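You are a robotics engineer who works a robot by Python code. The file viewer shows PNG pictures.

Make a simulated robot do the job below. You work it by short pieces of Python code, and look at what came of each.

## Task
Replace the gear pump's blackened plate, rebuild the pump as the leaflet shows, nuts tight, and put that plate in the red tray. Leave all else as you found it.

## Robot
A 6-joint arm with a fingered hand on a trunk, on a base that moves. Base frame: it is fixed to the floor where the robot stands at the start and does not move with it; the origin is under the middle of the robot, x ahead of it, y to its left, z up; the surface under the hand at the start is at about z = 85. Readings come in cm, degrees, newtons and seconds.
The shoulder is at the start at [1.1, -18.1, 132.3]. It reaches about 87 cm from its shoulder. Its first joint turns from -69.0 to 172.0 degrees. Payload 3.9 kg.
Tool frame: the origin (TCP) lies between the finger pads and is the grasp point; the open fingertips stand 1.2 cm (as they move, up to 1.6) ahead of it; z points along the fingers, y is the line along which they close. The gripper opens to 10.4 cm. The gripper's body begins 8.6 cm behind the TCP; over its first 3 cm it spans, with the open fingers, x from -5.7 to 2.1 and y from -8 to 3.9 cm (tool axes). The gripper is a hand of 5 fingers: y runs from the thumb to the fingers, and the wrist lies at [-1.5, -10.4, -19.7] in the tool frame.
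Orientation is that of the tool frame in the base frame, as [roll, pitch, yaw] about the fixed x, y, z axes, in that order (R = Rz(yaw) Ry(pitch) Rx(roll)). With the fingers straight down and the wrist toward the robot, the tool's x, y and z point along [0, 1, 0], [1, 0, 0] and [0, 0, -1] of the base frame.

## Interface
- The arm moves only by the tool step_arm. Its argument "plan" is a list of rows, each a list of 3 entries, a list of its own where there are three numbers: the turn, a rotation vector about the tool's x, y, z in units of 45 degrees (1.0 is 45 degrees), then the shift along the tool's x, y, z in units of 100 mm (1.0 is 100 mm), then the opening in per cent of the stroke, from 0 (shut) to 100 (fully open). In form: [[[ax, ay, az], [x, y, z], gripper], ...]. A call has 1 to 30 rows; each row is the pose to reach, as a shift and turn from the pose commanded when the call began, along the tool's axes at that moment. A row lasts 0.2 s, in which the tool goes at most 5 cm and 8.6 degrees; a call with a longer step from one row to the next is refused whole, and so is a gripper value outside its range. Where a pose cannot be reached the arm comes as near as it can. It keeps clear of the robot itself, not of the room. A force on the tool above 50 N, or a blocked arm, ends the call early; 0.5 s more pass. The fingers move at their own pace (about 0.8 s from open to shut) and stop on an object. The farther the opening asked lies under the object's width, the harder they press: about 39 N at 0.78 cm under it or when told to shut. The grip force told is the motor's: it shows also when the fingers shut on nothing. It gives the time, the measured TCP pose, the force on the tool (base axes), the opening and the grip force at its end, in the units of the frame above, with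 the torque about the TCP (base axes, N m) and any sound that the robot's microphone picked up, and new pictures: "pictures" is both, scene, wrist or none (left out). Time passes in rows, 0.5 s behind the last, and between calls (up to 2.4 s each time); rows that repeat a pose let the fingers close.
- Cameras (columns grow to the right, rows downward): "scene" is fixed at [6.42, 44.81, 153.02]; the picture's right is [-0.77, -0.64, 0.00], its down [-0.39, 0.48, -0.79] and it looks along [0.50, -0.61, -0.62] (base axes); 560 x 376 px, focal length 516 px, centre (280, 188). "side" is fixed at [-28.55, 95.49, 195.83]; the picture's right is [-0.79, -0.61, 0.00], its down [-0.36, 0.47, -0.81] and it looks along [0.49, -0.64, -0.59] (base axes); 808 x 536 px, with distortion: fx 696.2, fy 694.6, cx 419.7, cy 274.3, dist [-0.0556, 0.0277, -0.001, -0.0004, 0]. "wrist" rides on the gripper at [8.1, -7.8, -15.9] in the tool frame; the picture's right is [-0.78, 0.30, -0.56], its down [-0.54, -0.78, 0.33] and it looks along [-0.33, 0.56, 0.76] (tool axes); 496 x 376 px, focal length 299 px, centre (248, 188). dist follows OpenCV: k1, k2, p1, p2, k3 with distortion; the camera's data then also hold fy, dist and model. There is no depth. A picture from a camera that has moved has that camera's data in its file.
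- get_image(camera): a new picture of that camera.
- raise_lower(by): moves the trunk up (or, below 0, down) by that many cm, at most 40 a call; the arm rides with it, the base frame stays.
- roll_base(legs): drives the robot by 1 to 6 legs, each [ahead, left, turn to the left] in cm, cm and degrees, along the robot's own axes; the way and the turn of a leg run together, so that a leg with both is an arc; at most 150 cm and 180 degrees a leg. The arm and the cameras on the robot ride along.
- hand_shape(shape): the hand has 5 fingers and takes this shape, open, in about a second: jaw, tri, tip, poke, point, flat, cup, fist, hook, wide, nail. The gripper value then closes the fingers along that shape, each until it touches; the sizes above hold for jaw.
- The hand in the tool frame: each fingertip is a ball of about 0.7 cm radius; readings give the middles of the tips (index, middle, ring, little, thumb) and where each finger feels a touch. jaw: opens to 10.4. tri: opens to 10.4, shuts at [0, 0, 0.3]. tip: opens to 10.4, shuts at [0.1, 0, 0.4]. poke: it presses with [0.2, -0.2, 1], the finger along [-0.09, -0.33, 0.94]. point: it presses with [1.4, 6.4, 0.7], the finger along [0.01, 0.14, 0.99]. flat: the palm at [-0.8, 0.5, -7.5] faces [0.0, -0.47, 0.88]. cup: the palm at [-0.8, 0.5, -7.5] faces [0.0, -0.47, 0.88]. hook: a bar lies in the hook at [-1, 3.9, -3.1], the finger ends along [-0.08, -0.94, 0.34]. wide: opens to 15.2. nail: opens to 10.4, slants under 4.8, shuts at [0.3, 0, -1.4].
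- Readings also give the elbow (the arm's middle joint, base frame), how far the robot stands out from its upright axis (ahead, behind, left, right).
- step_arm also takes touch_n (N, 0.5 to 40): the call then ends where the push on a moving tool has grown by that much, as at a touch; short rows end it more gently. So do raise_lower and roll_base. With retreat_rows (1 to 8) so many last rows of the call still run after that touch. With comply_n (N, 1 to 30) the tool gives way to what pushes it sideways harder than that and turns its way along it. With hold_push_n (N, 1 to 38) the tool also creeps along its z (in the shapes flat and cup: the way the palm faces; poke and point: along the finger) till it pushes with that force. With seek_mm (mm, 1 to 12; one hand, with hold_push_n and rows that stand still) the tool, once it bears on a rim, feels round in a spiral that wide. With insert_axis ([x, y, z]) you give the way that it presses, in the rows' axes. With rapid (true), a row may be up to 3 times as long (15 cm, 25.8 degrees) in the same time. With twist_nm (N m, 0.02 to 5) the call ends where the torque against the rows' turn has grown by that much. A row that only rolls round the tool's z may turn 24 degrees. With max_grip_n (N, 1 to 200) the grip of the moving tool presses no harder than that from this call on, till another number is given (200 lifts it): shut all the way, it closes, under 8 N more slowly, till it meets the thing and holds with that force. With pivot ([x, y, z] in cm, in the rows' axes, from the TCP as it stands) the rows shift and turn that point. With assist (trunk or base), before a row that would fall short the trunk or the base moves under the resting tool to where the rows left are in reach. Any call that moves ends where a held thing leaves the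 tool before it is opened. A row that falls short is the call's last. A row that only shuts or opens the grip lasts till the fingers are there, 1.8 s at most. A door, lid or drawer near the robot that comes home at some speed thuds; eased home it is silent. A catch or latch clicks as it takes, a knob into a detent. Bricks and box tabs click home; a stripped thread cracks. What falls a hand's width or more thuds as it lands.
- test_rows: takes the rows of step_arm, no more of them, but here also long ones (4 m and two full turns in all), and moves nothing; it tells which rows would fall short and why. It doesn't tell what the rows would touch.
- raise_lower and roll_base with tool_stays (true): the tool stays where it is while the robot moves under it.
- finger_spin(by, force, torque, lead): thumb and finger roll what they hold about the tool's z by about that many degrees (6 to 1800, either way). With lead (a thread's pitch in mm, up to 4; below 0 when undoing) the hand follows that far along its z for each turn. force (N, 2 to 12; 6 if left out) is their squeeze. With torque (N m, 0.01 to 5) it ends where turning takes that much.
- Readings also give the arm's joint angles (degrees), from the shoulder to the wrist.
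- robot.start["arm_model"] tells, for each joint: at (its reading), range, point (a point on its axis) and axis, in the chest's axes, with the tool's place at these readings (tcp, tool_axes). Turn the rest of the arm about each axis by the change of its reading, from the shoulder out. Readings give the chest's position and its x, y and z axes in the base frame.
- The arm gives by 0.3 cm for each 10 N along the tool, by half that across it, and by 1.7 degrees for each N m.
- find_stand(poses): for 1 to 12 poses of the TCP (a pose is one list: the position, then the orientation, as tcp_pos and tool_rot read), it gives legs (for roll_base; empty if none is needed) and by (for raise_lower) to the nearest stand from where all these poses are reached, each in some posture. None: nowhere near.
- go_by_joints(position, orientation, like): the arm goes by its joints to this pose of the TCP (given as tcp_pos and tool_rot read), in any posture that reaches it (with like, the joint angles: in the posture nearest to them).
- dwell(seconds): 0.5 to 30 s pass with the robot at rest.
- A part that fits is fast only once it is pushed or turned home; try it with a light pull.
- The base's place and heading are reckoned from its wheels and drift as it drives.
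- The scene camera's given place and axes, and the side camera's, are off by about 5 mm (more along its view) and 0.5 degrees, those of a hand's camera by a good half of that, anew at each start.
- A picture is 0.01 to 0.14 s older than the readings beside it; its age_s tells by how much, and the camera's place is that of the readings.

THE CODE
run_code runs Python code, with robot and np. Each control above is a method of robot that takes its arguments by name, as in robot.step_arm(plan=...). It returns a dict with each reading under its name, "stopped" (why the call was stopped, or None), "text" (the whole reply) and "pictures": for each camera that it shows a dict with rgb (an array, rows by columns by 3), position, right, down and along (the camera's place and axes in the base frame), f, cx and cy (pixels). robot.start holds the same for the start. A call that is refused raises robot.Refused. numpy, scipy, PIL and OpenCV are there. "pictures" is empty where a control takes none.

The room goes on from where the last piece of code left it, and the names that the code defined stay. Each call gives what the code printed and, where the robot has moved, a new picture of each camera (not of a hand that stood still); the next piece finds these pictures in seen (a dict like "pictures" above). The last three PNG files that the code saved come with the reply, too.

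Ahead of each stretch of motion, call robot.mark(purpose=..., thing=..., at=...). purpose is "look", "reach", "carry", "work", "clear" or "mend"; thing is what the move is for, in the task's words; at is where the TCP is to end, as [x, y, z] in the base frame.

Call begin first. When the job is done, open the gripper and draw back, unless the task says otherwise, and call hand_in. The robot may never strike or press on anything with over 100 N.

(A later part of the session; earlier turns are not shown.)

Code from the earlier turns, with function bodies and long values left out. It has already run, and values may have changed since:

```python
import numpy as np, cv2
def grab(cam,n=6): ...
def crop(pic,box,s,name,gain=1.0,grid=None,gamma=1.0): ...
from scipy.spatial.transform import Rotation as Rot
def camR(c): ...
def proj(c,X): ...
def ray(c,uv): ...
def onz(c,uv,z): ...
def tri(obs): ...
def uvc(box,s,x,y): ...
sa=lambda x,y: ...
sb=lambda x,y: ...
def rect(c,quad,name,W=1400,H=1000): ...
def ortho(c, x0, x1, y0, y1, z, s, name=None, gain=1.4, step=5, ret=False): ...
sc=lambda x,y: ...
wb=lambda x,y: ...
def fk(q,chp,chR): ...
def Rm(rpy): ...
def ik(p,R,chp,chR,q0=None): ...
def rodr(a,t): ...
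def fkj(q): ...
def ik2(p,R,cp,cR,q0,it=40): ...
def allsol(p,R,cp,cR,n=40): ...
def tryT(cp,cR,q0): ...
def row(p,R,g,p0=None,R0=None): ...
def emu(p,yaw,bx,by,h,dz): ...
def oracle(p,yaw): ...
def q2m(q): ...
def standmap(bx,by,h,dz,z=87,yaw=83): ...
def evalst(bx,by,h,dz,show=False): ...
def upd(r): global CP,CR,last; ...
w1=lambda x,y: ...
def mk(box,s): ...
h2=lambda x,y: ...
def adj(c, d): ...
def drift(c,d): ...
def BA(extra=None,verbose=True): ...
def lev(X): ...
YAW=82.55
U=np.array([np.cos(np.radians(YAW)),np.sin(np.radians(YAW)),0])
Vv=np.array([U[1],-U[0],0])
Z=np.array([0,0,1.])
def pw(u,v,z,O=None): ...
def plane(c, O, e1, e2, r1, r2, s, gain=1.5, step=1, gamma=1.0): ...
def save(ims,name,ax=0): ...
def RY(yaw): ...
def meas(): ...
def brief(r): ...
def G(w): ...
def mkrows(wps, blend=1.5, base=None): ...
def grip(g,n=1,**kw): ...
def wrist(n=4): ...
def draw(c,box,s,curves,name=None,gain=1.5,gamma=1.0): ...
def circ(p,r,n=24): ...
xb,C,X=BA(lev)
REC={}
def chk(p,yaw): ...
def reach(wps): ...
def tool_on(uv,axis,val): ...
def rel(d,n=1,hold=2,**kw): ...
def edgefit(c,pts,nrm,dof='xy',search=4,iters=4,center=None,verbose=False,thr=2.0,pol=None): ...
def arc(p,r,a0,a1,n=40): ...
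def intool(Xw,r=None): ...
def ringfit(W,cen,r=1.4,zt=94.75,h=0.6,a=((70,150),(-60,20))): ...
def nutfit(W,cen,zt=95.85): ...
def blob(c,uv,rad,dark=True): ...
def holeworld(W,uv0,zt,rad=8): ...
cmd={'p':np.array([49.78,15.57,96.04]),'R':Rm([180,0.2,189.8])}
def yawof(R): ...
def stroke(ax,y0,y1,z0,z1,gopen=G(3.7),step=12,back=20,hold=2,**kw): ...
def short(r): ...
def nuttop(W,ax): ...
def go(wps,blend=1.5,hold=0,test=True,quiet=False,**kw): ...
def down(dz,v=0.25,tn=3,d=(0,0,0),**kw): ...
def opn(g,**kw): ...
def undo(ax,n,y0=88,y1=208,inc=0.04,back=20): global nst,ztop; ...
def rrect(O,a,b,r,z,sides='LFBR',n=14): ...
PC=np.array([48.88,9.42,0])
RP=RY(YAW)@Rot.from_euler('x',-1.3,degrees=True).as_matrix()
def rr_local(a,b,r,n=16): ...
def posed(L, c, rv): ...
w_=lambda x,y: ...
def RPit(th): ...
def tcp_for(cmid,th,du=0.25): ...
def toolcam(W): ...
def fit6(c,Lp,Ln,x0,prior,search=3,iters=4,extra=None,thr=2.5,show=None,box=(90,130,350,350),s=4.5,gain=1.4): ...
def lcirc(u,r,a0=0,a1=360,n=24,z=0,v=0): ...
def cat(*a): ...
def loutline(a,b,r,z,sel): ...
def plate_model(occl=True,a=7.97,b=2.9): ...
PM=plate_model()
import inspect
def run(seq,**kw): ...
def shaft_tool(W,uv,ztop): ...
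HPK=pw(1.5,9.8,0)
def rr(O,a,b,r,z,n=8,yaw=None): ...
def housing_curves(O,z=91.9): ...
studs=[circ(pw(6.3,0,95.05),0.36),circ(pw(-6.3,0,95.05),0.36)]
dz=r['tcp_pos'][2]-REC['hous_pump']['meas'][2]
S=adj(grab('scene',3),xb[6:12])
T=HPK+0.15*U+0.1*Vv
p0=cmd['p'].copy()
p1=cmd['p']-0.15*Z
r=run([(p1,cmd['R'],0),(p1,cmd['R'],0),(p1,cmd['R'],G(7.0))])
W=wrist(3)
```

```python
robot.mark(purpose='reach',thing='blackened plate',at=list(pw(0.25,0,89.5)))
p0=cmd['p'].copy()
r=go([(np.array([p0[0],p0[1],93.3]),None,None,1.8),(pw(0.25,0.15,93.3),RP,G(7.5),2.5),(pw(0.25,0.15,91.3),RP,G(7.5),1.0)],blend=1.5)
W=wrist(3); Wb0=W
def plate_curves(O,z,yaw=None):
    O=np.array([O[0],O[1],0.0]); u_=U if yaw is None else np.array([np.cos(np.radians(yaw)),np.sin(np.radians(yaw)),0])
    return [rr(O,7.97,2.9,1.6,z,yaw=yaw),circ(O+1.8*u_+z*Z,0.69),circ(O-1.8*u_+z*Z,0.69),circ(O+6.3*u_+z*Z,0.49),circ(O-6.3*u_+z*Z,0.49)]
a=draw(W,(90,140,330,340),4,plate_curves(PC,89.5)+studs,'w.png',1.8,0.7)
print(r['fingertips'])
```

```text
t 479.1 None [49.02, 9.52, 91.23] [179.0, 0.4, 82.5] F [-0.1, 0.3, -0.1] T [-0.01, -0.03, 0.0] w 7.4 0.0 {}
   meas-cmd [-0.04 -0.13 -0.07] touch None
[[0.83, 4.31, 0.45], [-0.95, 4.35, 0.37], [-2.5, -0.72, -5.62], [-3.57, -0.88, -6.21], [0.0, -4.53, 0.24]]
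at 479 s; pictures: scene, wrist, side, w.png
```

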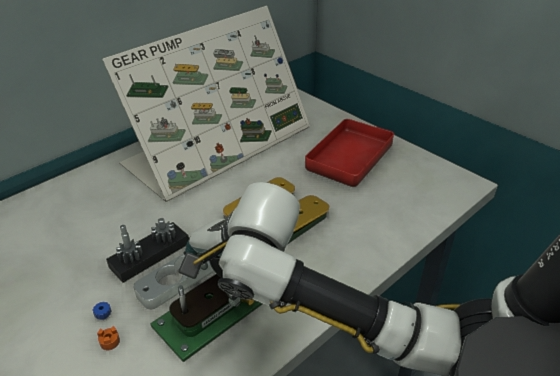

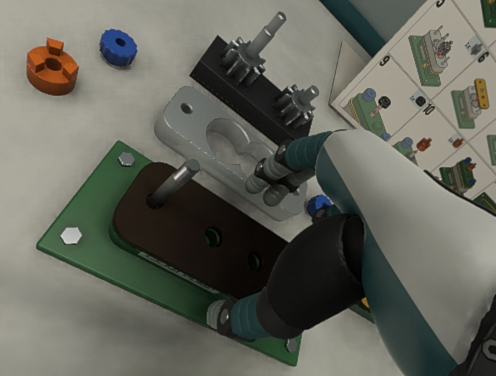

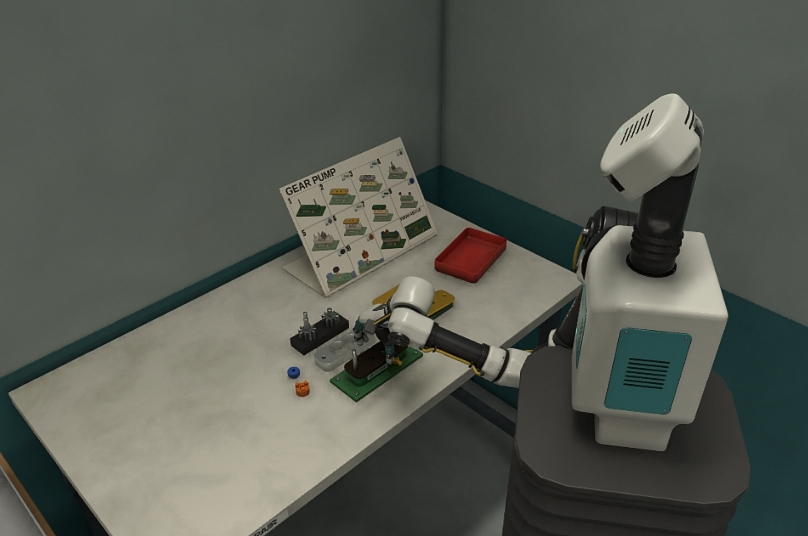

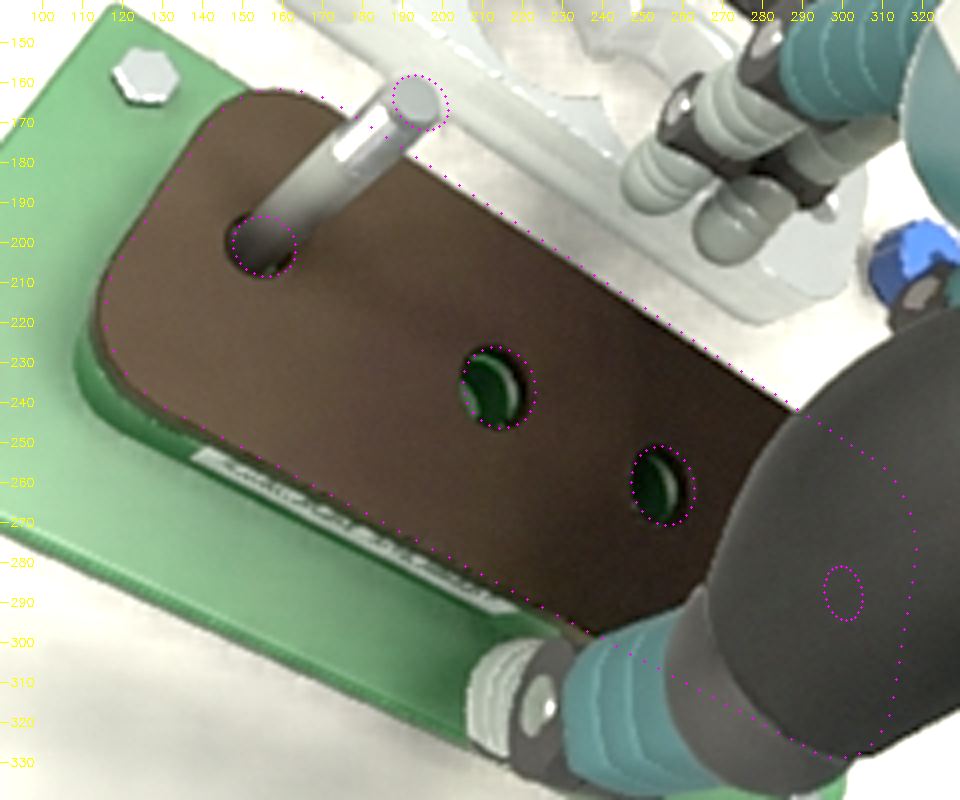

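```python
r=down(1.75,0.45,4,d=0.1*U)
Wb1=wrist(3)
r=run([(cmd['p'],cmd['R'],0)]*3,max_grip_n=32); short(r); print(r['fingertips'],r.get('touch'))
W=wrist(3); REC['blk_pump']={'p':cmd['p'].copy(),'meas':np.array(r['tcp_pos']),'rot':r['tool_rot'],'W':W}
a=draw(W,(90,140,330,340),4,plate_curves(PC,89.5)+studs,'w.png',1.8,0.7)
```

```text
t 480.3 None [48.82, 9.63, 89.46] [179.0, 0.4, 82.5] F [1.0, -0.6, -0.6] T [-0.01, -0.02, 0.03] w 7.4 0.2 {}
   touch None
t 482.4 None [48.85, 9.65, 89.46] [179.1, 0.4, 82.5] F [0.11, 0.06, 0.06] T [0.03, 0.05, 0.02] w 4.12 31.6 {}
[[0.77, 3.08, 0.39], [-0.91, 3.15, 0.29], [-2.54, -0.66, -6.29], [-3.61, -0.79, -6.79], [0.0, -2.94, 0.29]] [[0.83, 2.94, 0.39], [-0.95, 2.95, 0.27], None, None, [-0.06, -2.75, 0.37]]
at 482 s; pictures: scene, wrist, side, w.png
```

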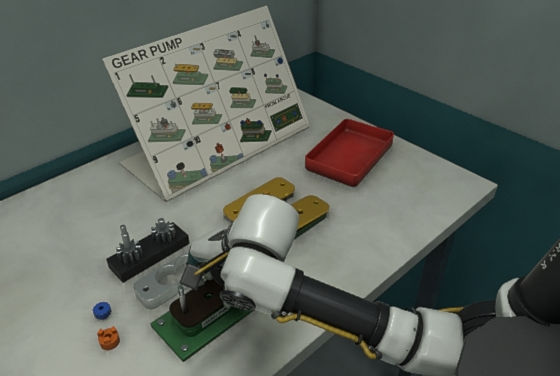

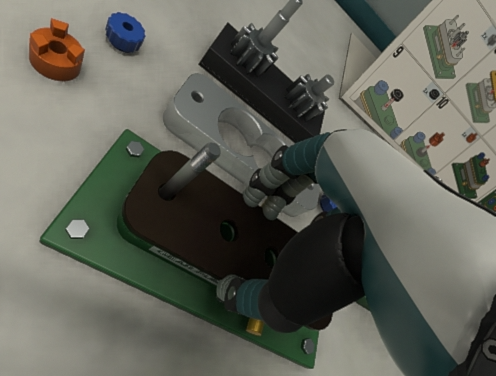

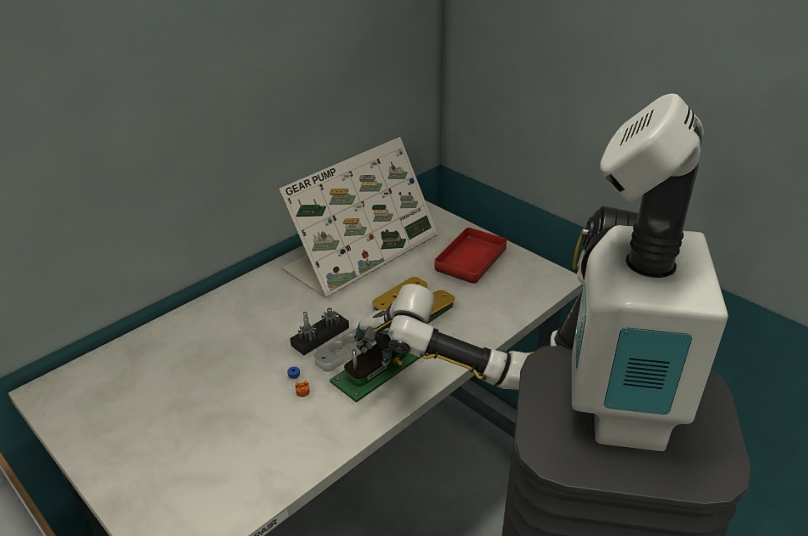

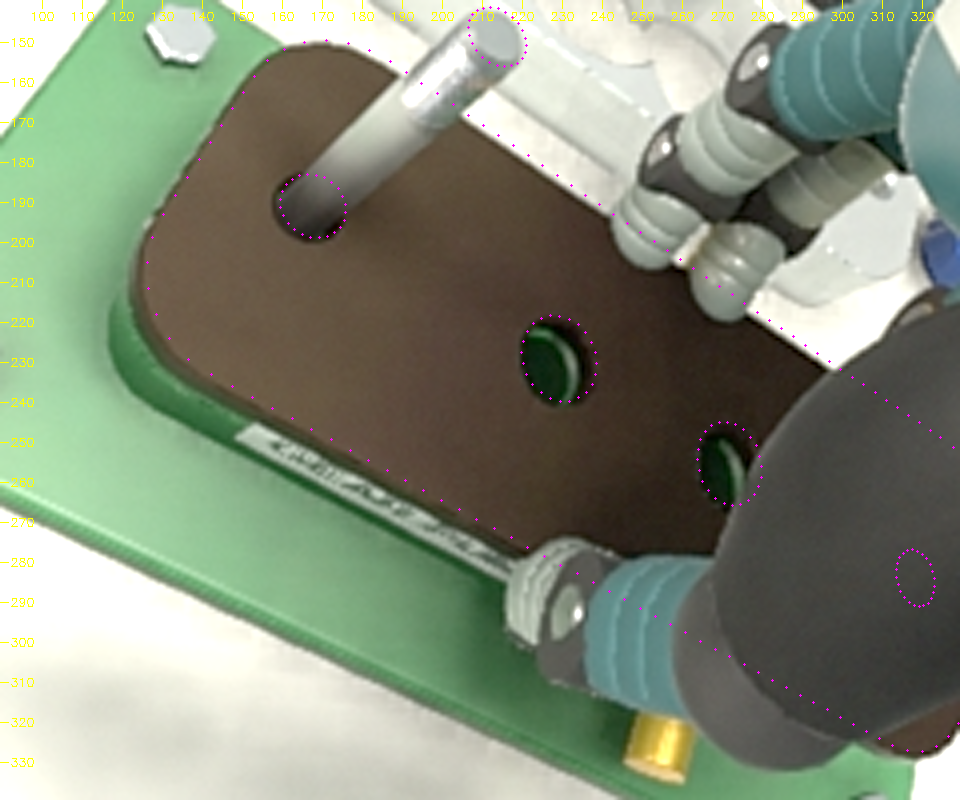

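```python
robot.mark(purpose='carry',thing='blackened plate',at=[56.3,-39.3,86.5])
p0=cmd['p'].copy()
r=run([(p0+dz*Z,cmd['R'],0) for dz in [0.15,0.4,0.8,1.3,1.9,2.6,3.3,4.0,4.7,5.4,6.1,6.8,7.3,7.6]],touch_n=16); short(r); print(r['fingertips'])
W=wrist(3); Wb2=W
dz=r['tcp_pos'][2]-REC['blk_pump']['meas'][2]
a=draw(W,(90,140,330,340),4,plate_curves(PC,89.5+dz)+studs,'w.png',1.8,0.7)
S=adj(grab('scene',3),xb[6:12])
b=crop(S,(140,200,300,360),6,'s.png',1.3)
```

```text
t 486.3 None [48.97, 9.7, 97.06] [179.0, 0.4, 82.5] F [0.2, -0.8, -3.9] T [0.01, 0.03, -0.01] w 3.98 32.1 {}
[[0.77, 3.08, 0.39], [-0.86, 3.14, 0.43], [-2.52, -0.4, -6.57], [-3.61, -0.62, -6.98], [-0.13, -2.85, 0.35]]
at 486 s; pictures: scene, wrist, side, w.png, s.png
```

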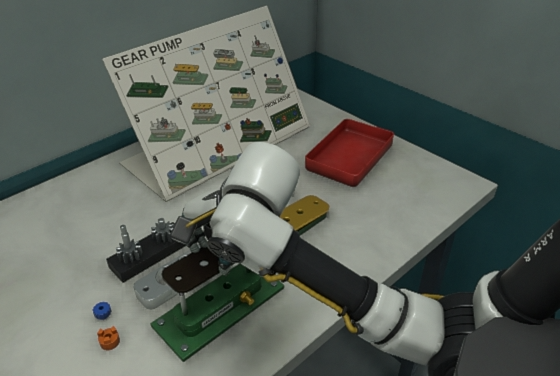

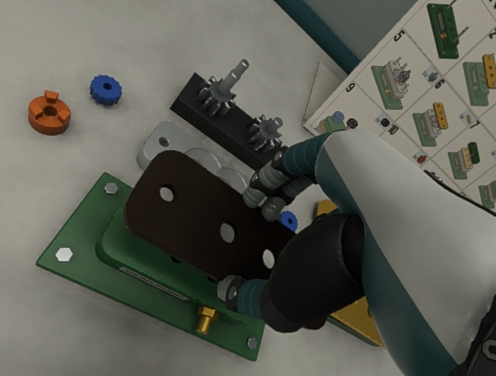

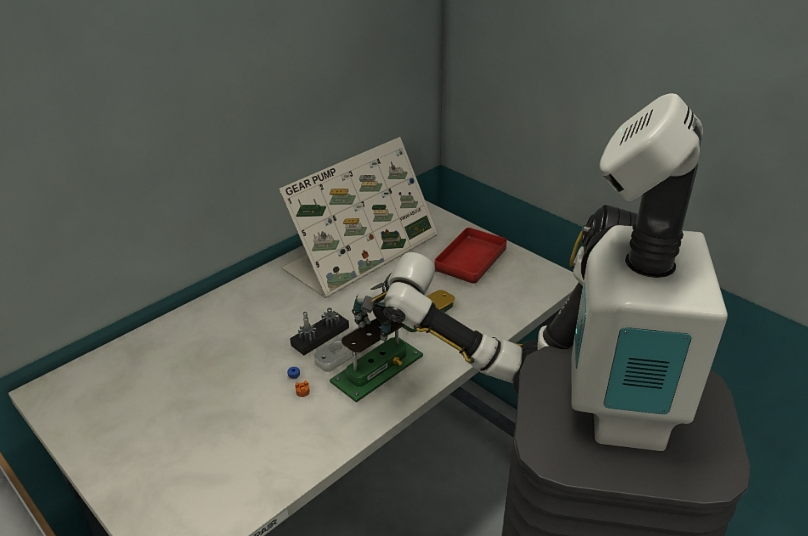

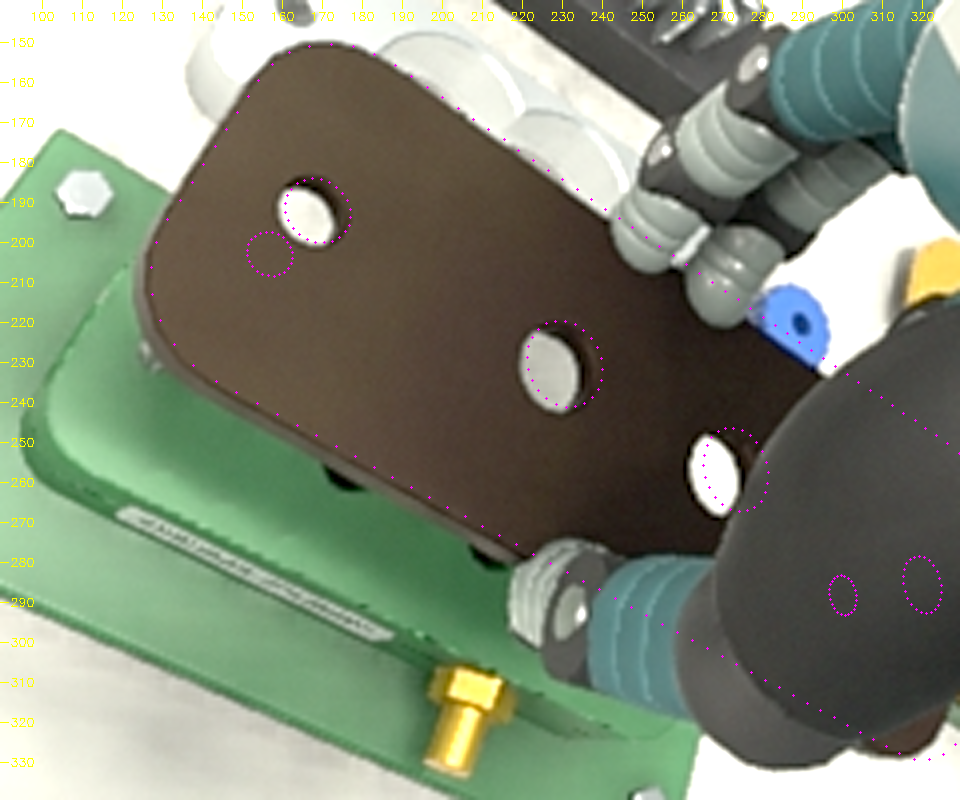

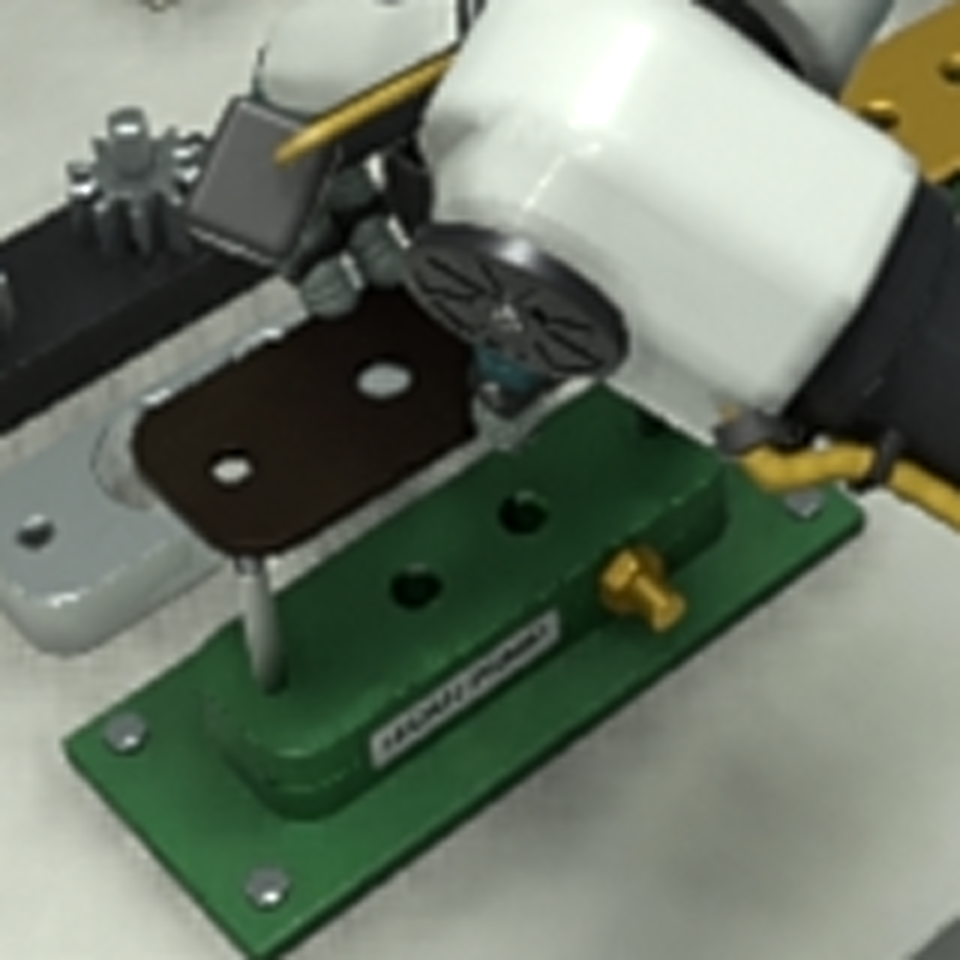

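```python
D=adj(grab('side',3),xb[12:18])
TR=np.array([56.2,-39.5,0])
cv=[rr(TR,9.3,5.9,1.2,89,yaw=96),rr(TR,9.3,5.9,1.2,85.5,yaw=96),rr(TR,7.97,2.9,1.6,86,yaw=96)]
a=draw(S,(295,110,405,195),8,cv,'s.png',1.6)
b=draw(D,(425,220,515,290),9,cv,'d.png',1.8)
for yw in [96,90,82.55]:
    print(yw,reach([(np.array([54,4,97.]),YAW),(np.array([56,-8,97.]),YAW),(np.array([58,-26,93.]),(YAW+yw)/2),(np.array([56.5,-39.2,91.5]),yw),(np.array([56.3,-39.3,86.2]),yw)]))
```

```text
96 ok
90 ok
82.55 ok
at 486 s; pictures: scene, wrist, side, s.png, d.png
```

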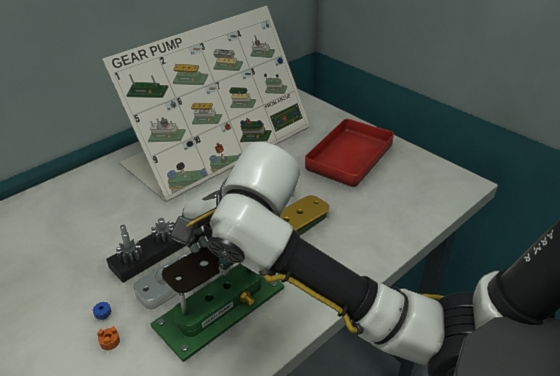

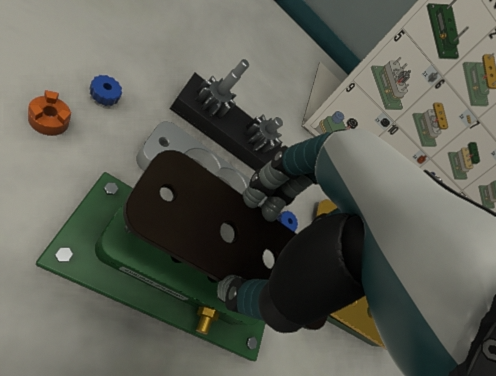

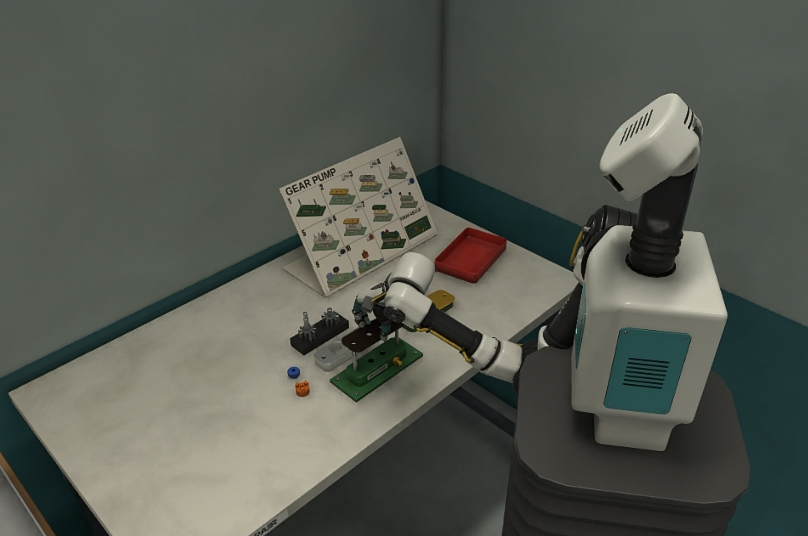

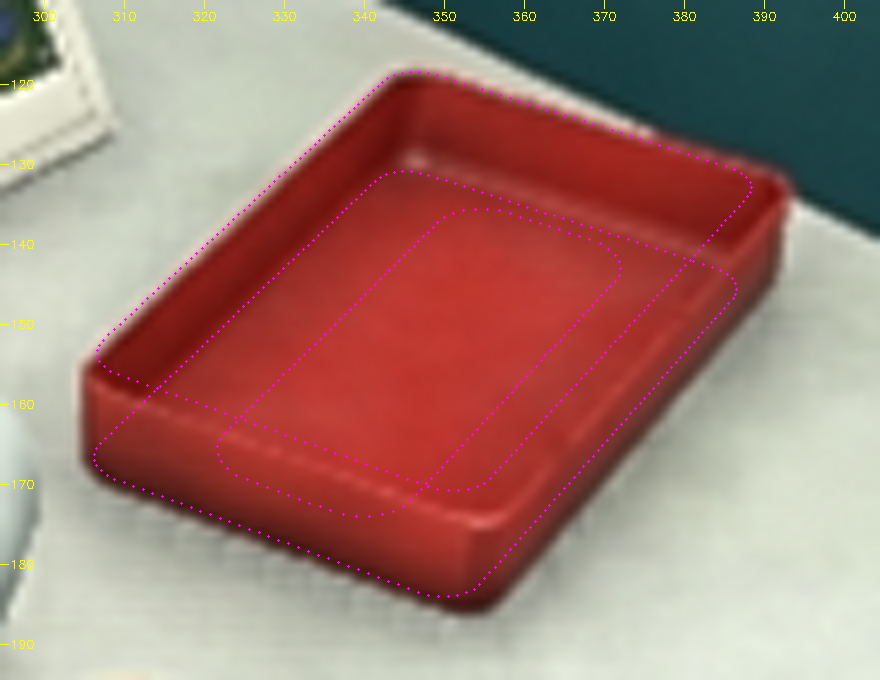

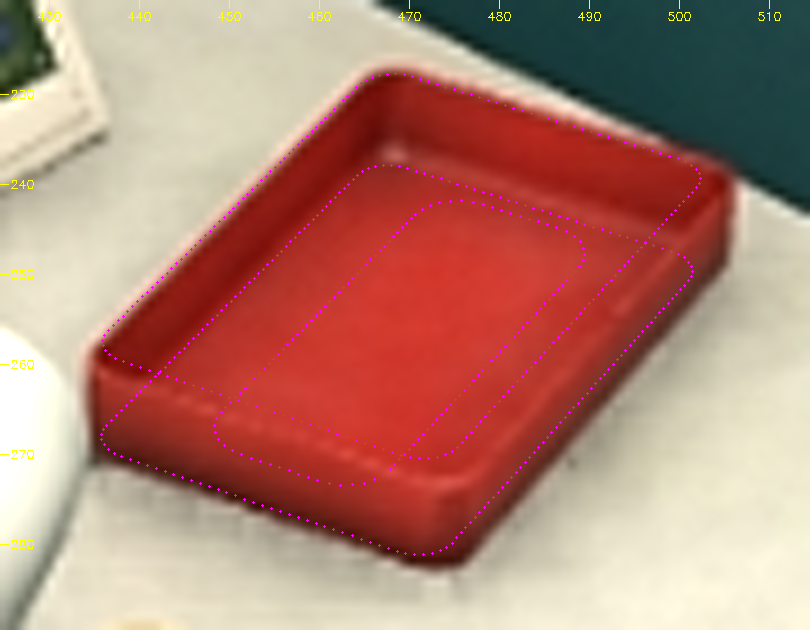

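```python
def RPy(yaw,th=0.0):
    return RY(yaw)@Rot.from_euler('x',-1.3,degrees=True).as_matrix()@Rot.from_euler('y',th,degrees=True).as_matrix()
print(np.abs(RPy(YAW)-RP).max())
r=go([(np.array([54,4,97.]),RP,None,2.5),(np.array([56,-8,97.]),RP,None,3.5),(np.array([57.5,-26,93.5]),RPy(90),None,3.5),(np.array([55.9,-39.3,92.0]),RPy(96),None,2.5),(np.array([55.9,-39.3,90.3]),RPy(96),None,1.0)],blend=2.0)
W=wrist(3); Wb3=W
S=adj(grab('scene',3),xb[6:12])
a=crop(S,(285,80,425,200),7,'s.png',1.5)
b=crop(W,(20,60,420,376),2.5,'w.png',1.6)
print(r['fingertips'])
```

```text
0.0
Traceback (most recent call last):
  File "code111", line 4, in <module>
    r=go([(np.array([54,4,97.]),RP,None,2.5),(np.array([56,-8,97.]),RP,None,3.5),(np.array([57.5,-26,93.5]),RPy(90),None,3.5),(np.array([55.9,-39.3,92.0]),RPy(96),None,2.5),(np.array([55.9,-39.3,90.3]),RPy(96),None,1.0)],blend=2.0)
  File "code59", line 6, in go
    if 'every row is in reach' not in t: raise RuntimeError(t)
                                         ^^^^^^^^^^^^^^^^^^^^^
RuntimeError: would fall short: row 12, 13, 14, 15, 16, 17, 18, 19, 20, 21 (row 12: the arm can't take that pose from this posture; short by 1.8 cm and 1.0 degrees; another posture of the arm reaches the last pose; with assist the robot looks for a place from which the rows are in reach)
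fingertips at the last pose, as now bent (base frame): [[58.7, -38.3, 90.1], [58.8, -39.9, 90.1], [55.3, -41.9, 97.1], [55.3, -43.0, 97.5], [52.8, -39.8, 90.1]]
at 486 s; pictures: scene, wrist, side
```

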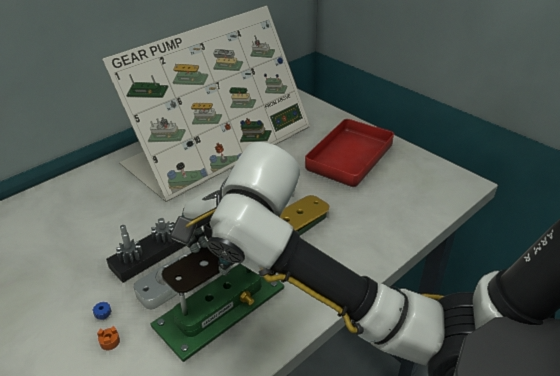

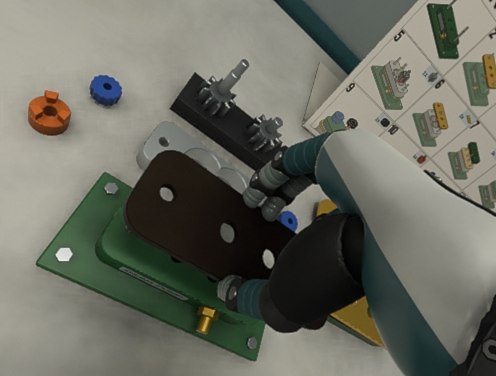

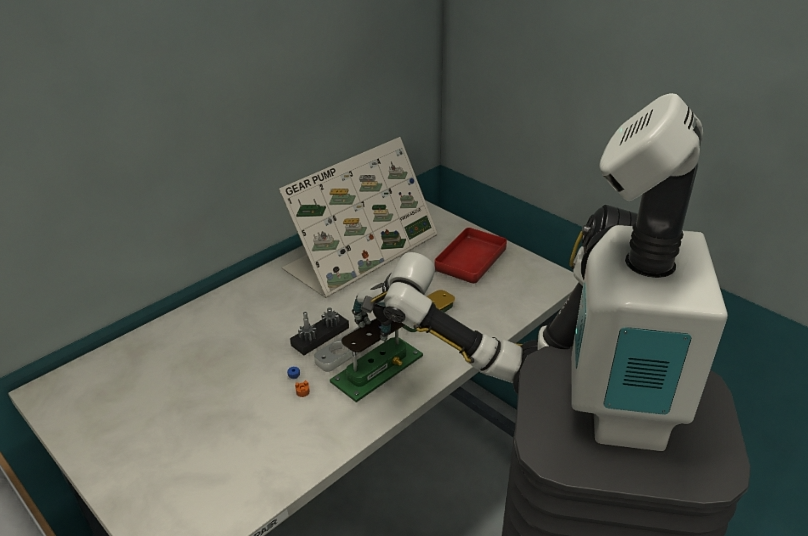

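```python
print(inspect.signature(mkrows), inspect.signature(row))
import dis
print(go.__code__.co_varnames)
def tryw(wps,blend=2.0):
    class Stop(Exception): pass
    global run
    keep=run; out={}
    def fake(seq,**kw):
        out['seq']=seq; raise Stop()
    run=fake
    try:
        go(wps,blend=blend)
    except Stop:
        return 'ok %d rows'%len(out['seq'])
    except RuntimeError as e:
        return str(e).split('\n')[0][:170]
    finally:
        run=keep
for (x2,z2,z3,yw,y2) in [(58,92,90.5,82.55,82.55),(58,92,90.5,96,90),(59.5,92,90.6,96,90),(59.5,92,90.6,90,86),(60,92,90.6,96,96),(60,92,90.6,82.55,82.55)]:
    print((x2,z2,z3,yw,y2),tryw([(np.array([54,4,97.]),RP,None,2.5),(np.array([57,-8,96.]),RP,None,3.5),(np.array([x2,-26,z2]),RPy(y2),None,3.5),(np.array([56.2,-39.3,z3]),RPy(yw),None,2.5),(np.array([56.2,-39.3,86.2]),RPy(yw),None,1.5)]))
```

```text
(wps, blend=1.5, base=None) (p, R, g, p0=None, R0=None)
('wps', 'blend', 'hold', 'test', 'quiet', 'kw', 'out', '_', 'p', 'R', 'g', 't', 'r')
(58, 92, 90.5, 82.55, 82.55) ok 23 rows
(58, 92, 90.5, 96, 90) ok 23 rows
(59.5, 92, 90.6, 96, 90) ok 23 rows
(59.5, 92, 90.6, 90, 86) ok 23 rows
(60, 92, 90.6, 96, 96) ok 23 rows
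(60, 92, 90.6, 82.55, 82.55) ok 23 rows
at 486 s; pictures: scene, wrist, side
```

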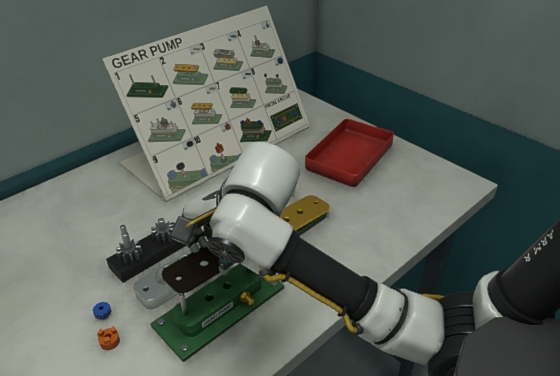

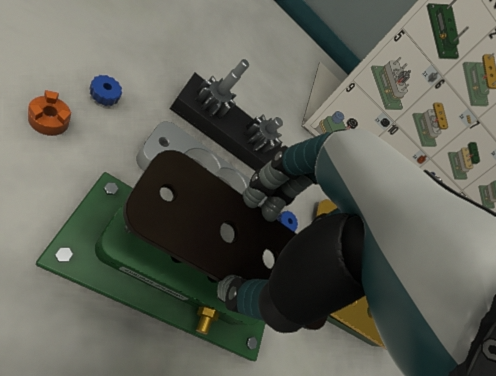

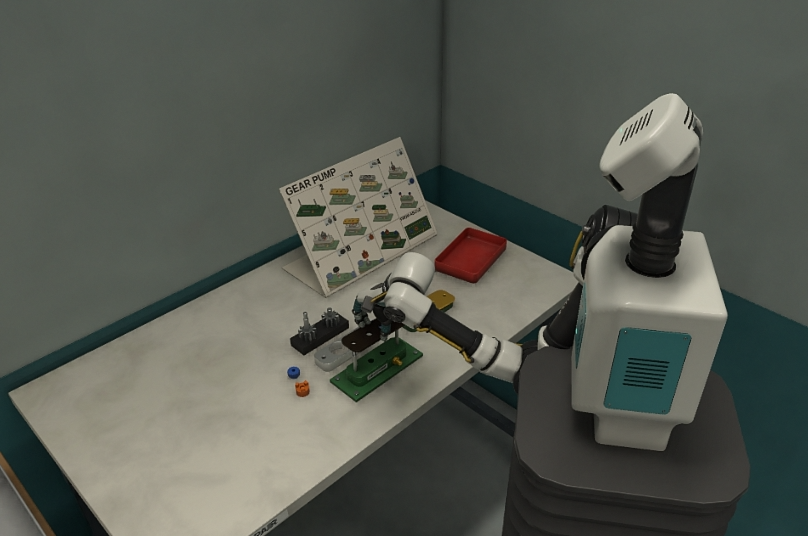

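```python
r=go([(np.array([54,4,97.]),RP,None,2.5),(np.array([57,-8,96.]),RP,None,3.5),(np.array([59.5,-26,92.3]),RPy(90),None,3.5),(np.array([56.0,-39.3,90.5]),RPy(96),None,2.2)],blend=2.0)
W=wrist(3); Wb3=W
S=adj(grab('scene',3),xb[6:12])
a=crop(S,(285,80,425,200),7,'s.png',1.5)
b=crop(W,(20,60,420,376),2.5,'w.png',1.6)
print(r['fingertips'], r['joint angles'] if 'joint angles' in r else [k for k in r])
```

```text
t 491.6 None [55.71, -39.29, 90.73] [179.1, 0.0, 95.8] F [-0.7, -0.5, -4.3] T [0.0, 0.01, 0.01] w 3.99 31.7 {}
   meas-cmd [-0.29  0.01  0.23] touch [[0.84, 3.01, 0.43], [-0.8, 2.97, 0.43], None, None, [0.1, -2.78, 0.36]]
[[0.77, 3.08, 0.39], [-0.81, 3.14, 0.4], [-2.52, -0.4, -6.57], [-3.57, -0.51, -6.97], [-0.02, -3.05, 0.28]] [-18.6, 76.1, 0.0, 59.4, 100.8, -29.9, -19.9]
at 492 s; pictures: scene, wrist, side, s.png, w.png
```

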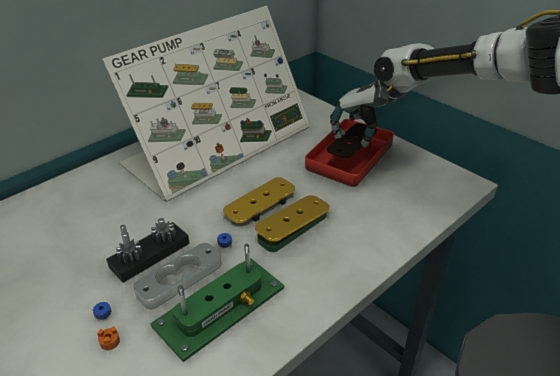

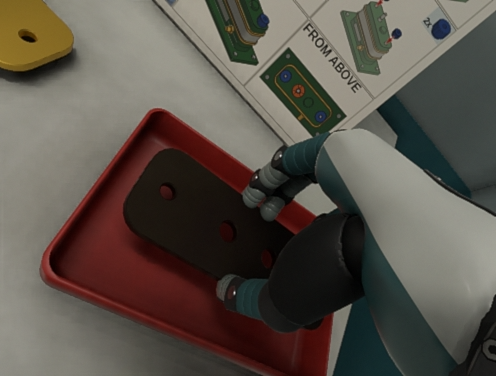

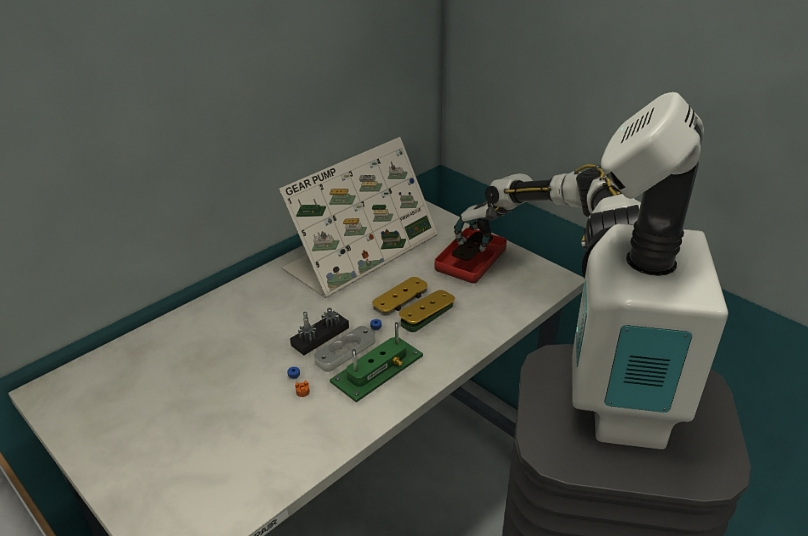

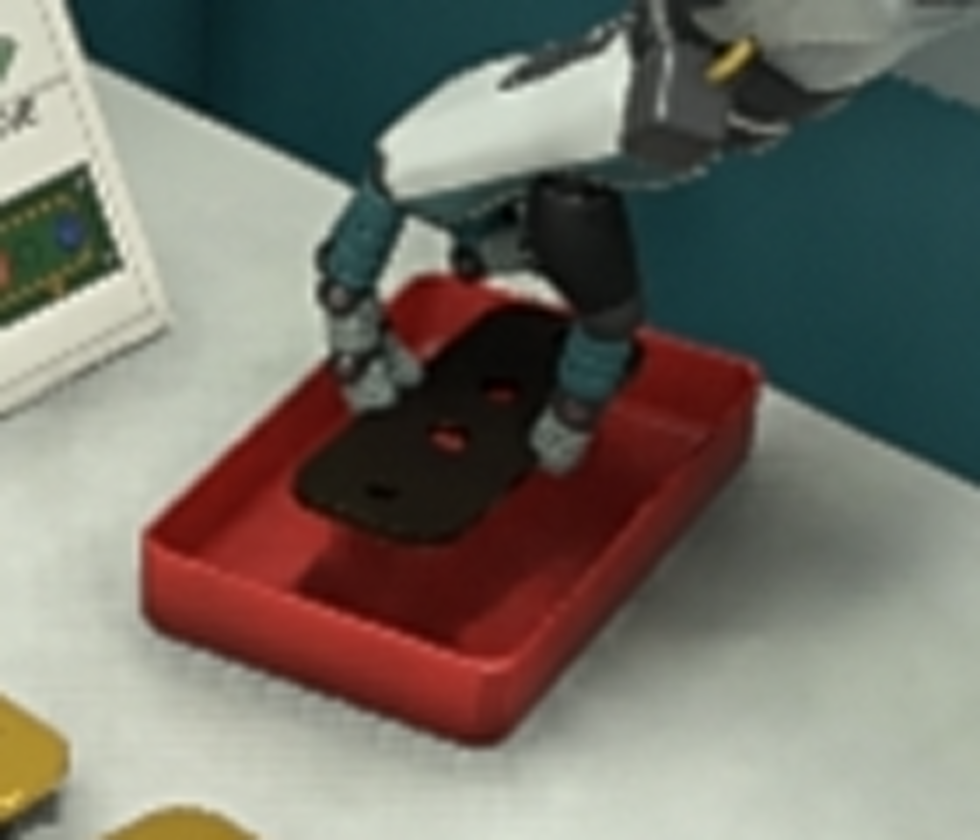

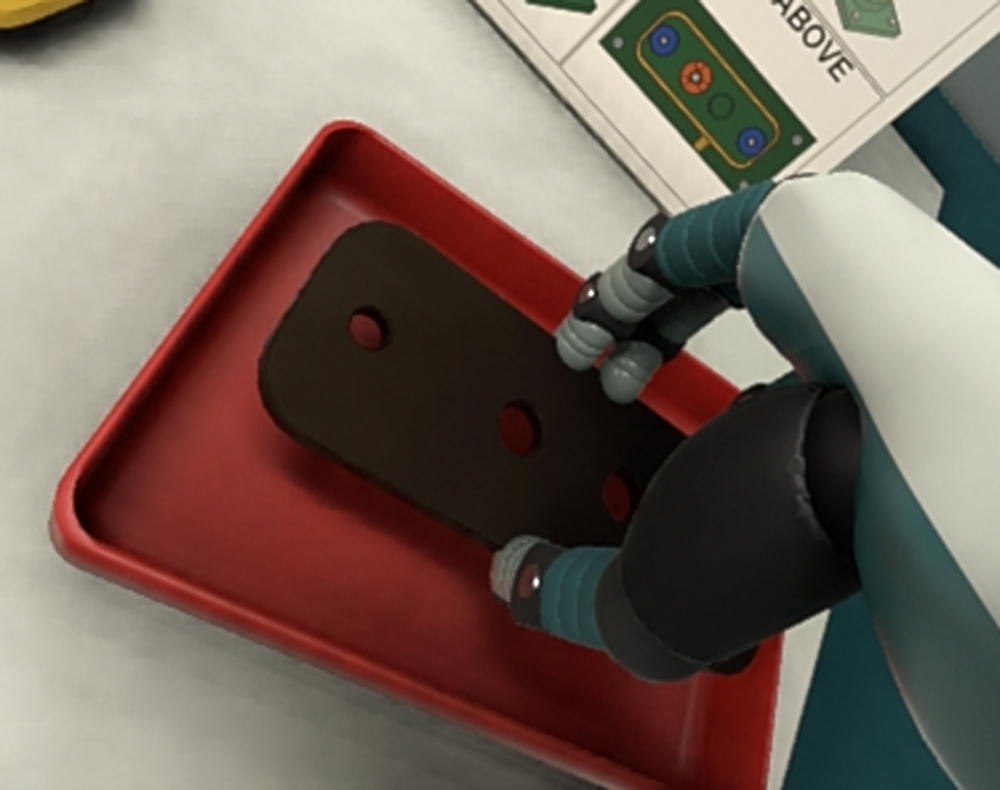

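```python
for z in [88.3,88.6,89]:
    pts=[onz(W,uv,z) for uv in [(157,110),(44,266),(330,376),(333,320)]]
    print(z,[np.round(p[:2],1) for p in pts])
TR=np.array([55.6,-39.3,0])
cv=[rr(TR,9.6,6.3,1.0,88.6,yaw=96),rr(TR,9.3,6.0,1.0,85.5,yaw=96)]
m=np.array(last['tcp_pos']); u96=RY(96)[:,0]
cv+= [rr(m-0.2*u96,7.97,2.9,1.6,86.0,yaw=96)]
a=draw(W,(20,60,420,376),2.5,cv,'w.png',1.6)
b=draw(S,(295,100,405,195),8,cv,'s.png',1.6)
```

```text
88.3 [array([ 61.2, -29.5]), array([ 49.1, -30.8]), array([ 52.2, -51. ]), array([ 56. , -50.2])]
88.6 [array([ 61. , -29.6]), array([ 49. , -30.9]), array([ 52.1, -50.6]), array([ 55.8, -49.9])]
89 [array([ 60.7, -29.6]), array([ 49. , -30.9]), array([ 51.9, -50.2]), array([ 55.6, -49.5])]
at 492 s; pictures: w.png, s.png
```

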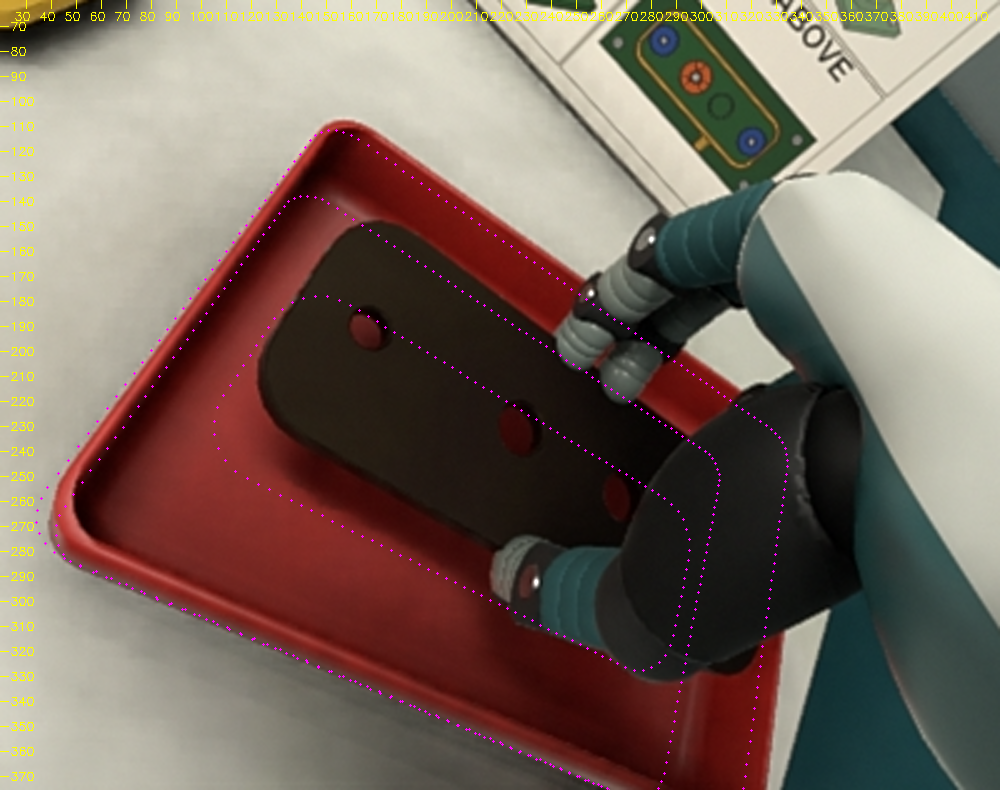

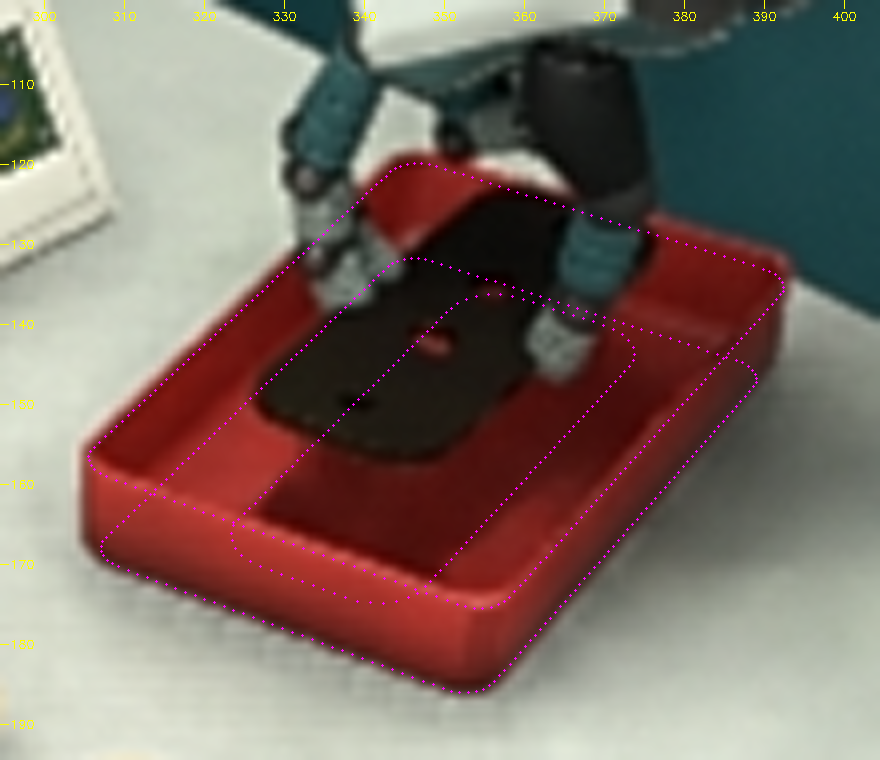

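```python
r=go([(cmd['p']-0.5*u96+np.array([0.15,0,-2.9]),None,None,1.0)],touch_n=8)
r=down(1.6,0.25,4)
W=wrist(3)
b=crop(W,(20,60,420,376),2.5,'w.png',1.6)
```

```text
t 493.5 None [55.91, -39.79, 87.8] [178.9, 0.2, 95.9] F [-0.9, 0.2, -4.5] T [0.0, -0.02, 0.01] w 3.98 31.8 {}
   meas-cmd [-0.29  0.01  0.2 ] touch [[0.88, 3.02, 0.34], [-0.75, 2.99, 0.42], None, None, [0.13, -2.83, 0.3]]
t 495.6 stopped in row 7: the force on the tool changed by as much as was asked; the commanded pose now lies on the row's line, as far along as the tool got [55.83, -39.96, 86.62] [179.1, 0.3, 95.9] F [1.5, -0.9, -2.3] T [-0.03, 0.07, 0.01] w 3.98 31.7 {}
   touch [[1.02, 3.0, 0.4], [-0.95, 3.03, 0.43], None, None, [0.07, -2.81, 0.3]]
at 496 s; pictures: scene, wrist, side, w.png
```

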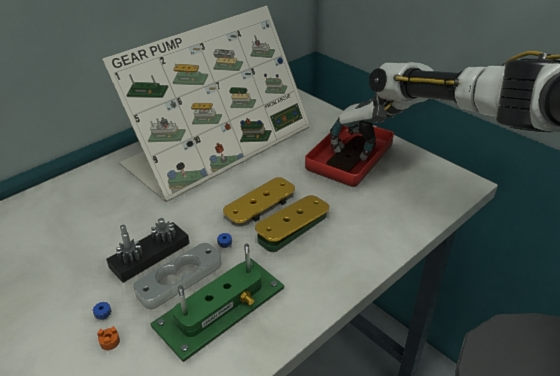

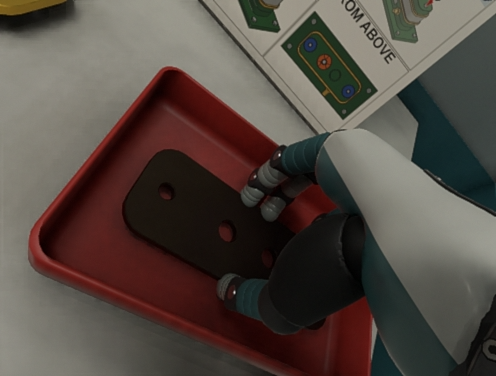

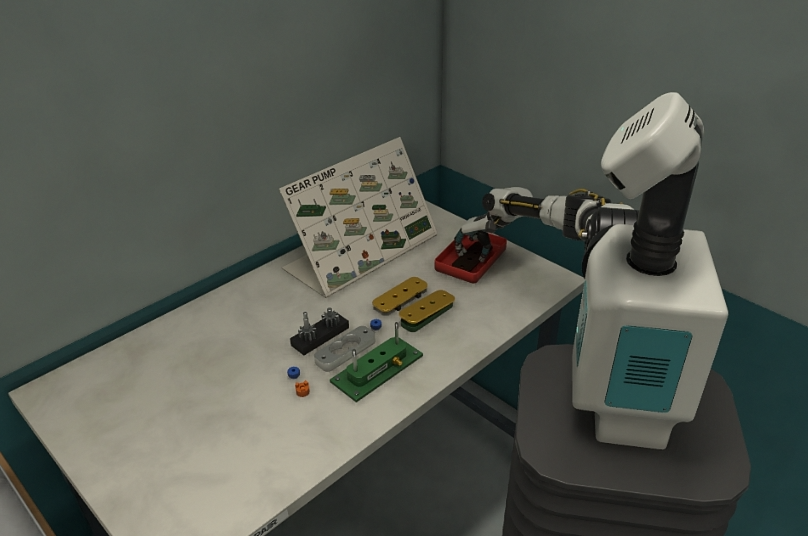

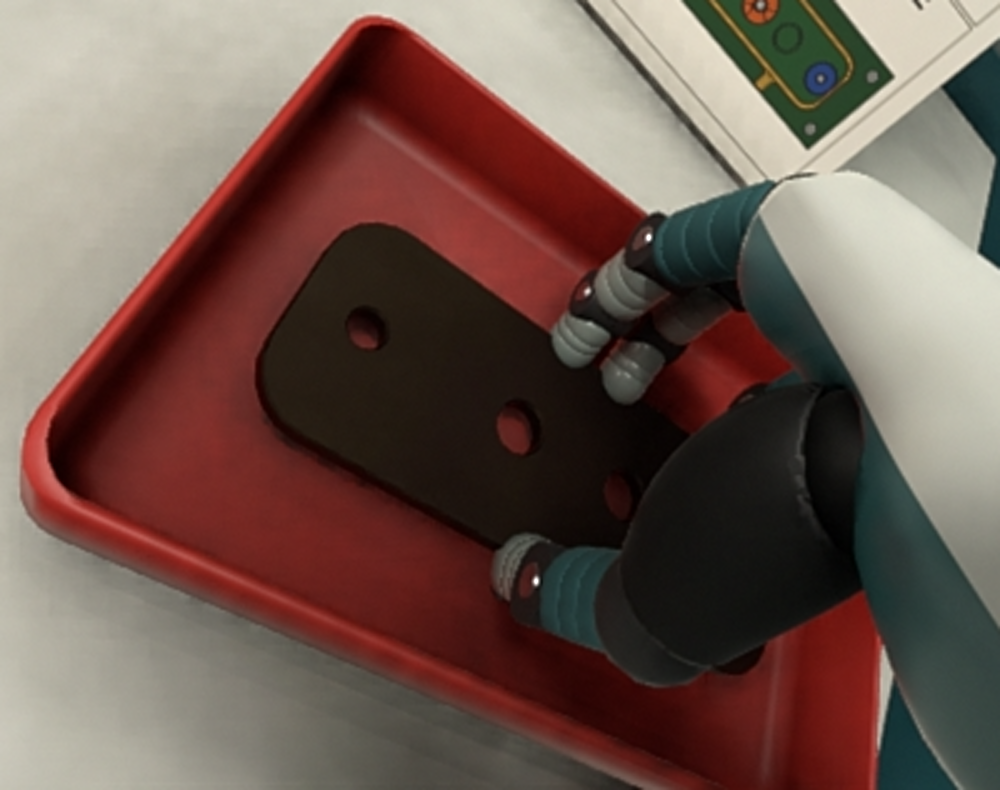

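```python
robot.mark(purpose='clear',thing='blackened plate',at=[56,-39.8,90.5])
p1=cmd['p'].copy()
r=run([(p1,cmd['R'],G(6.5))]); short(r); print(r['text'].split('\n')[-1], [l for l in r['text'].split('\n') if 'sound' in l or 'heard' in l])
S=adj(grab('scene',4),xb[6:12]); S9=S
SPR=np.array([60.8,-14.25,0])
a=draw(S,(210,165,340,260),7,plate_curves(SPR,87.07,82.6),'s.png',1.4)
b=crop(S,(295,100,405,195),8,'t.png',1.8)
for z2 in [92.3]:
    print(tryw([(np.array([p1[0],p1[1],90.5]),None,None,1.5),(np.array([59.5,-26,z2]),RPy(90),G(7.3),3.0),(SPR+0.25*U+np.array([0.1,0,91.0]),RP,G(7.3),3.0),(SPR+0.25*U+np.array([0.1,0,88.9]),RP,G(7.3),1.0),(SPR+0.25*U+np.array([0.1,0,87.0]),RP,G(7.3),1.0)]))
```

```text
t 496.8 None [55.86, -39.94, 86.63] [179.1, 0.2, 95.9] F [0.12, 0.05, -0.38] T [-0.01, -0.01, -0.01] w 6.56 0.0 {}
chest axes: [[0.887, 0.4618, -0.0029], [-0.4618, 0.887, 0.0048], [0.0048, -0.0029, 1.0]] []
ok 18 rows
at 497 s; pictures: scene, wrist, side, s.png, t.png
```

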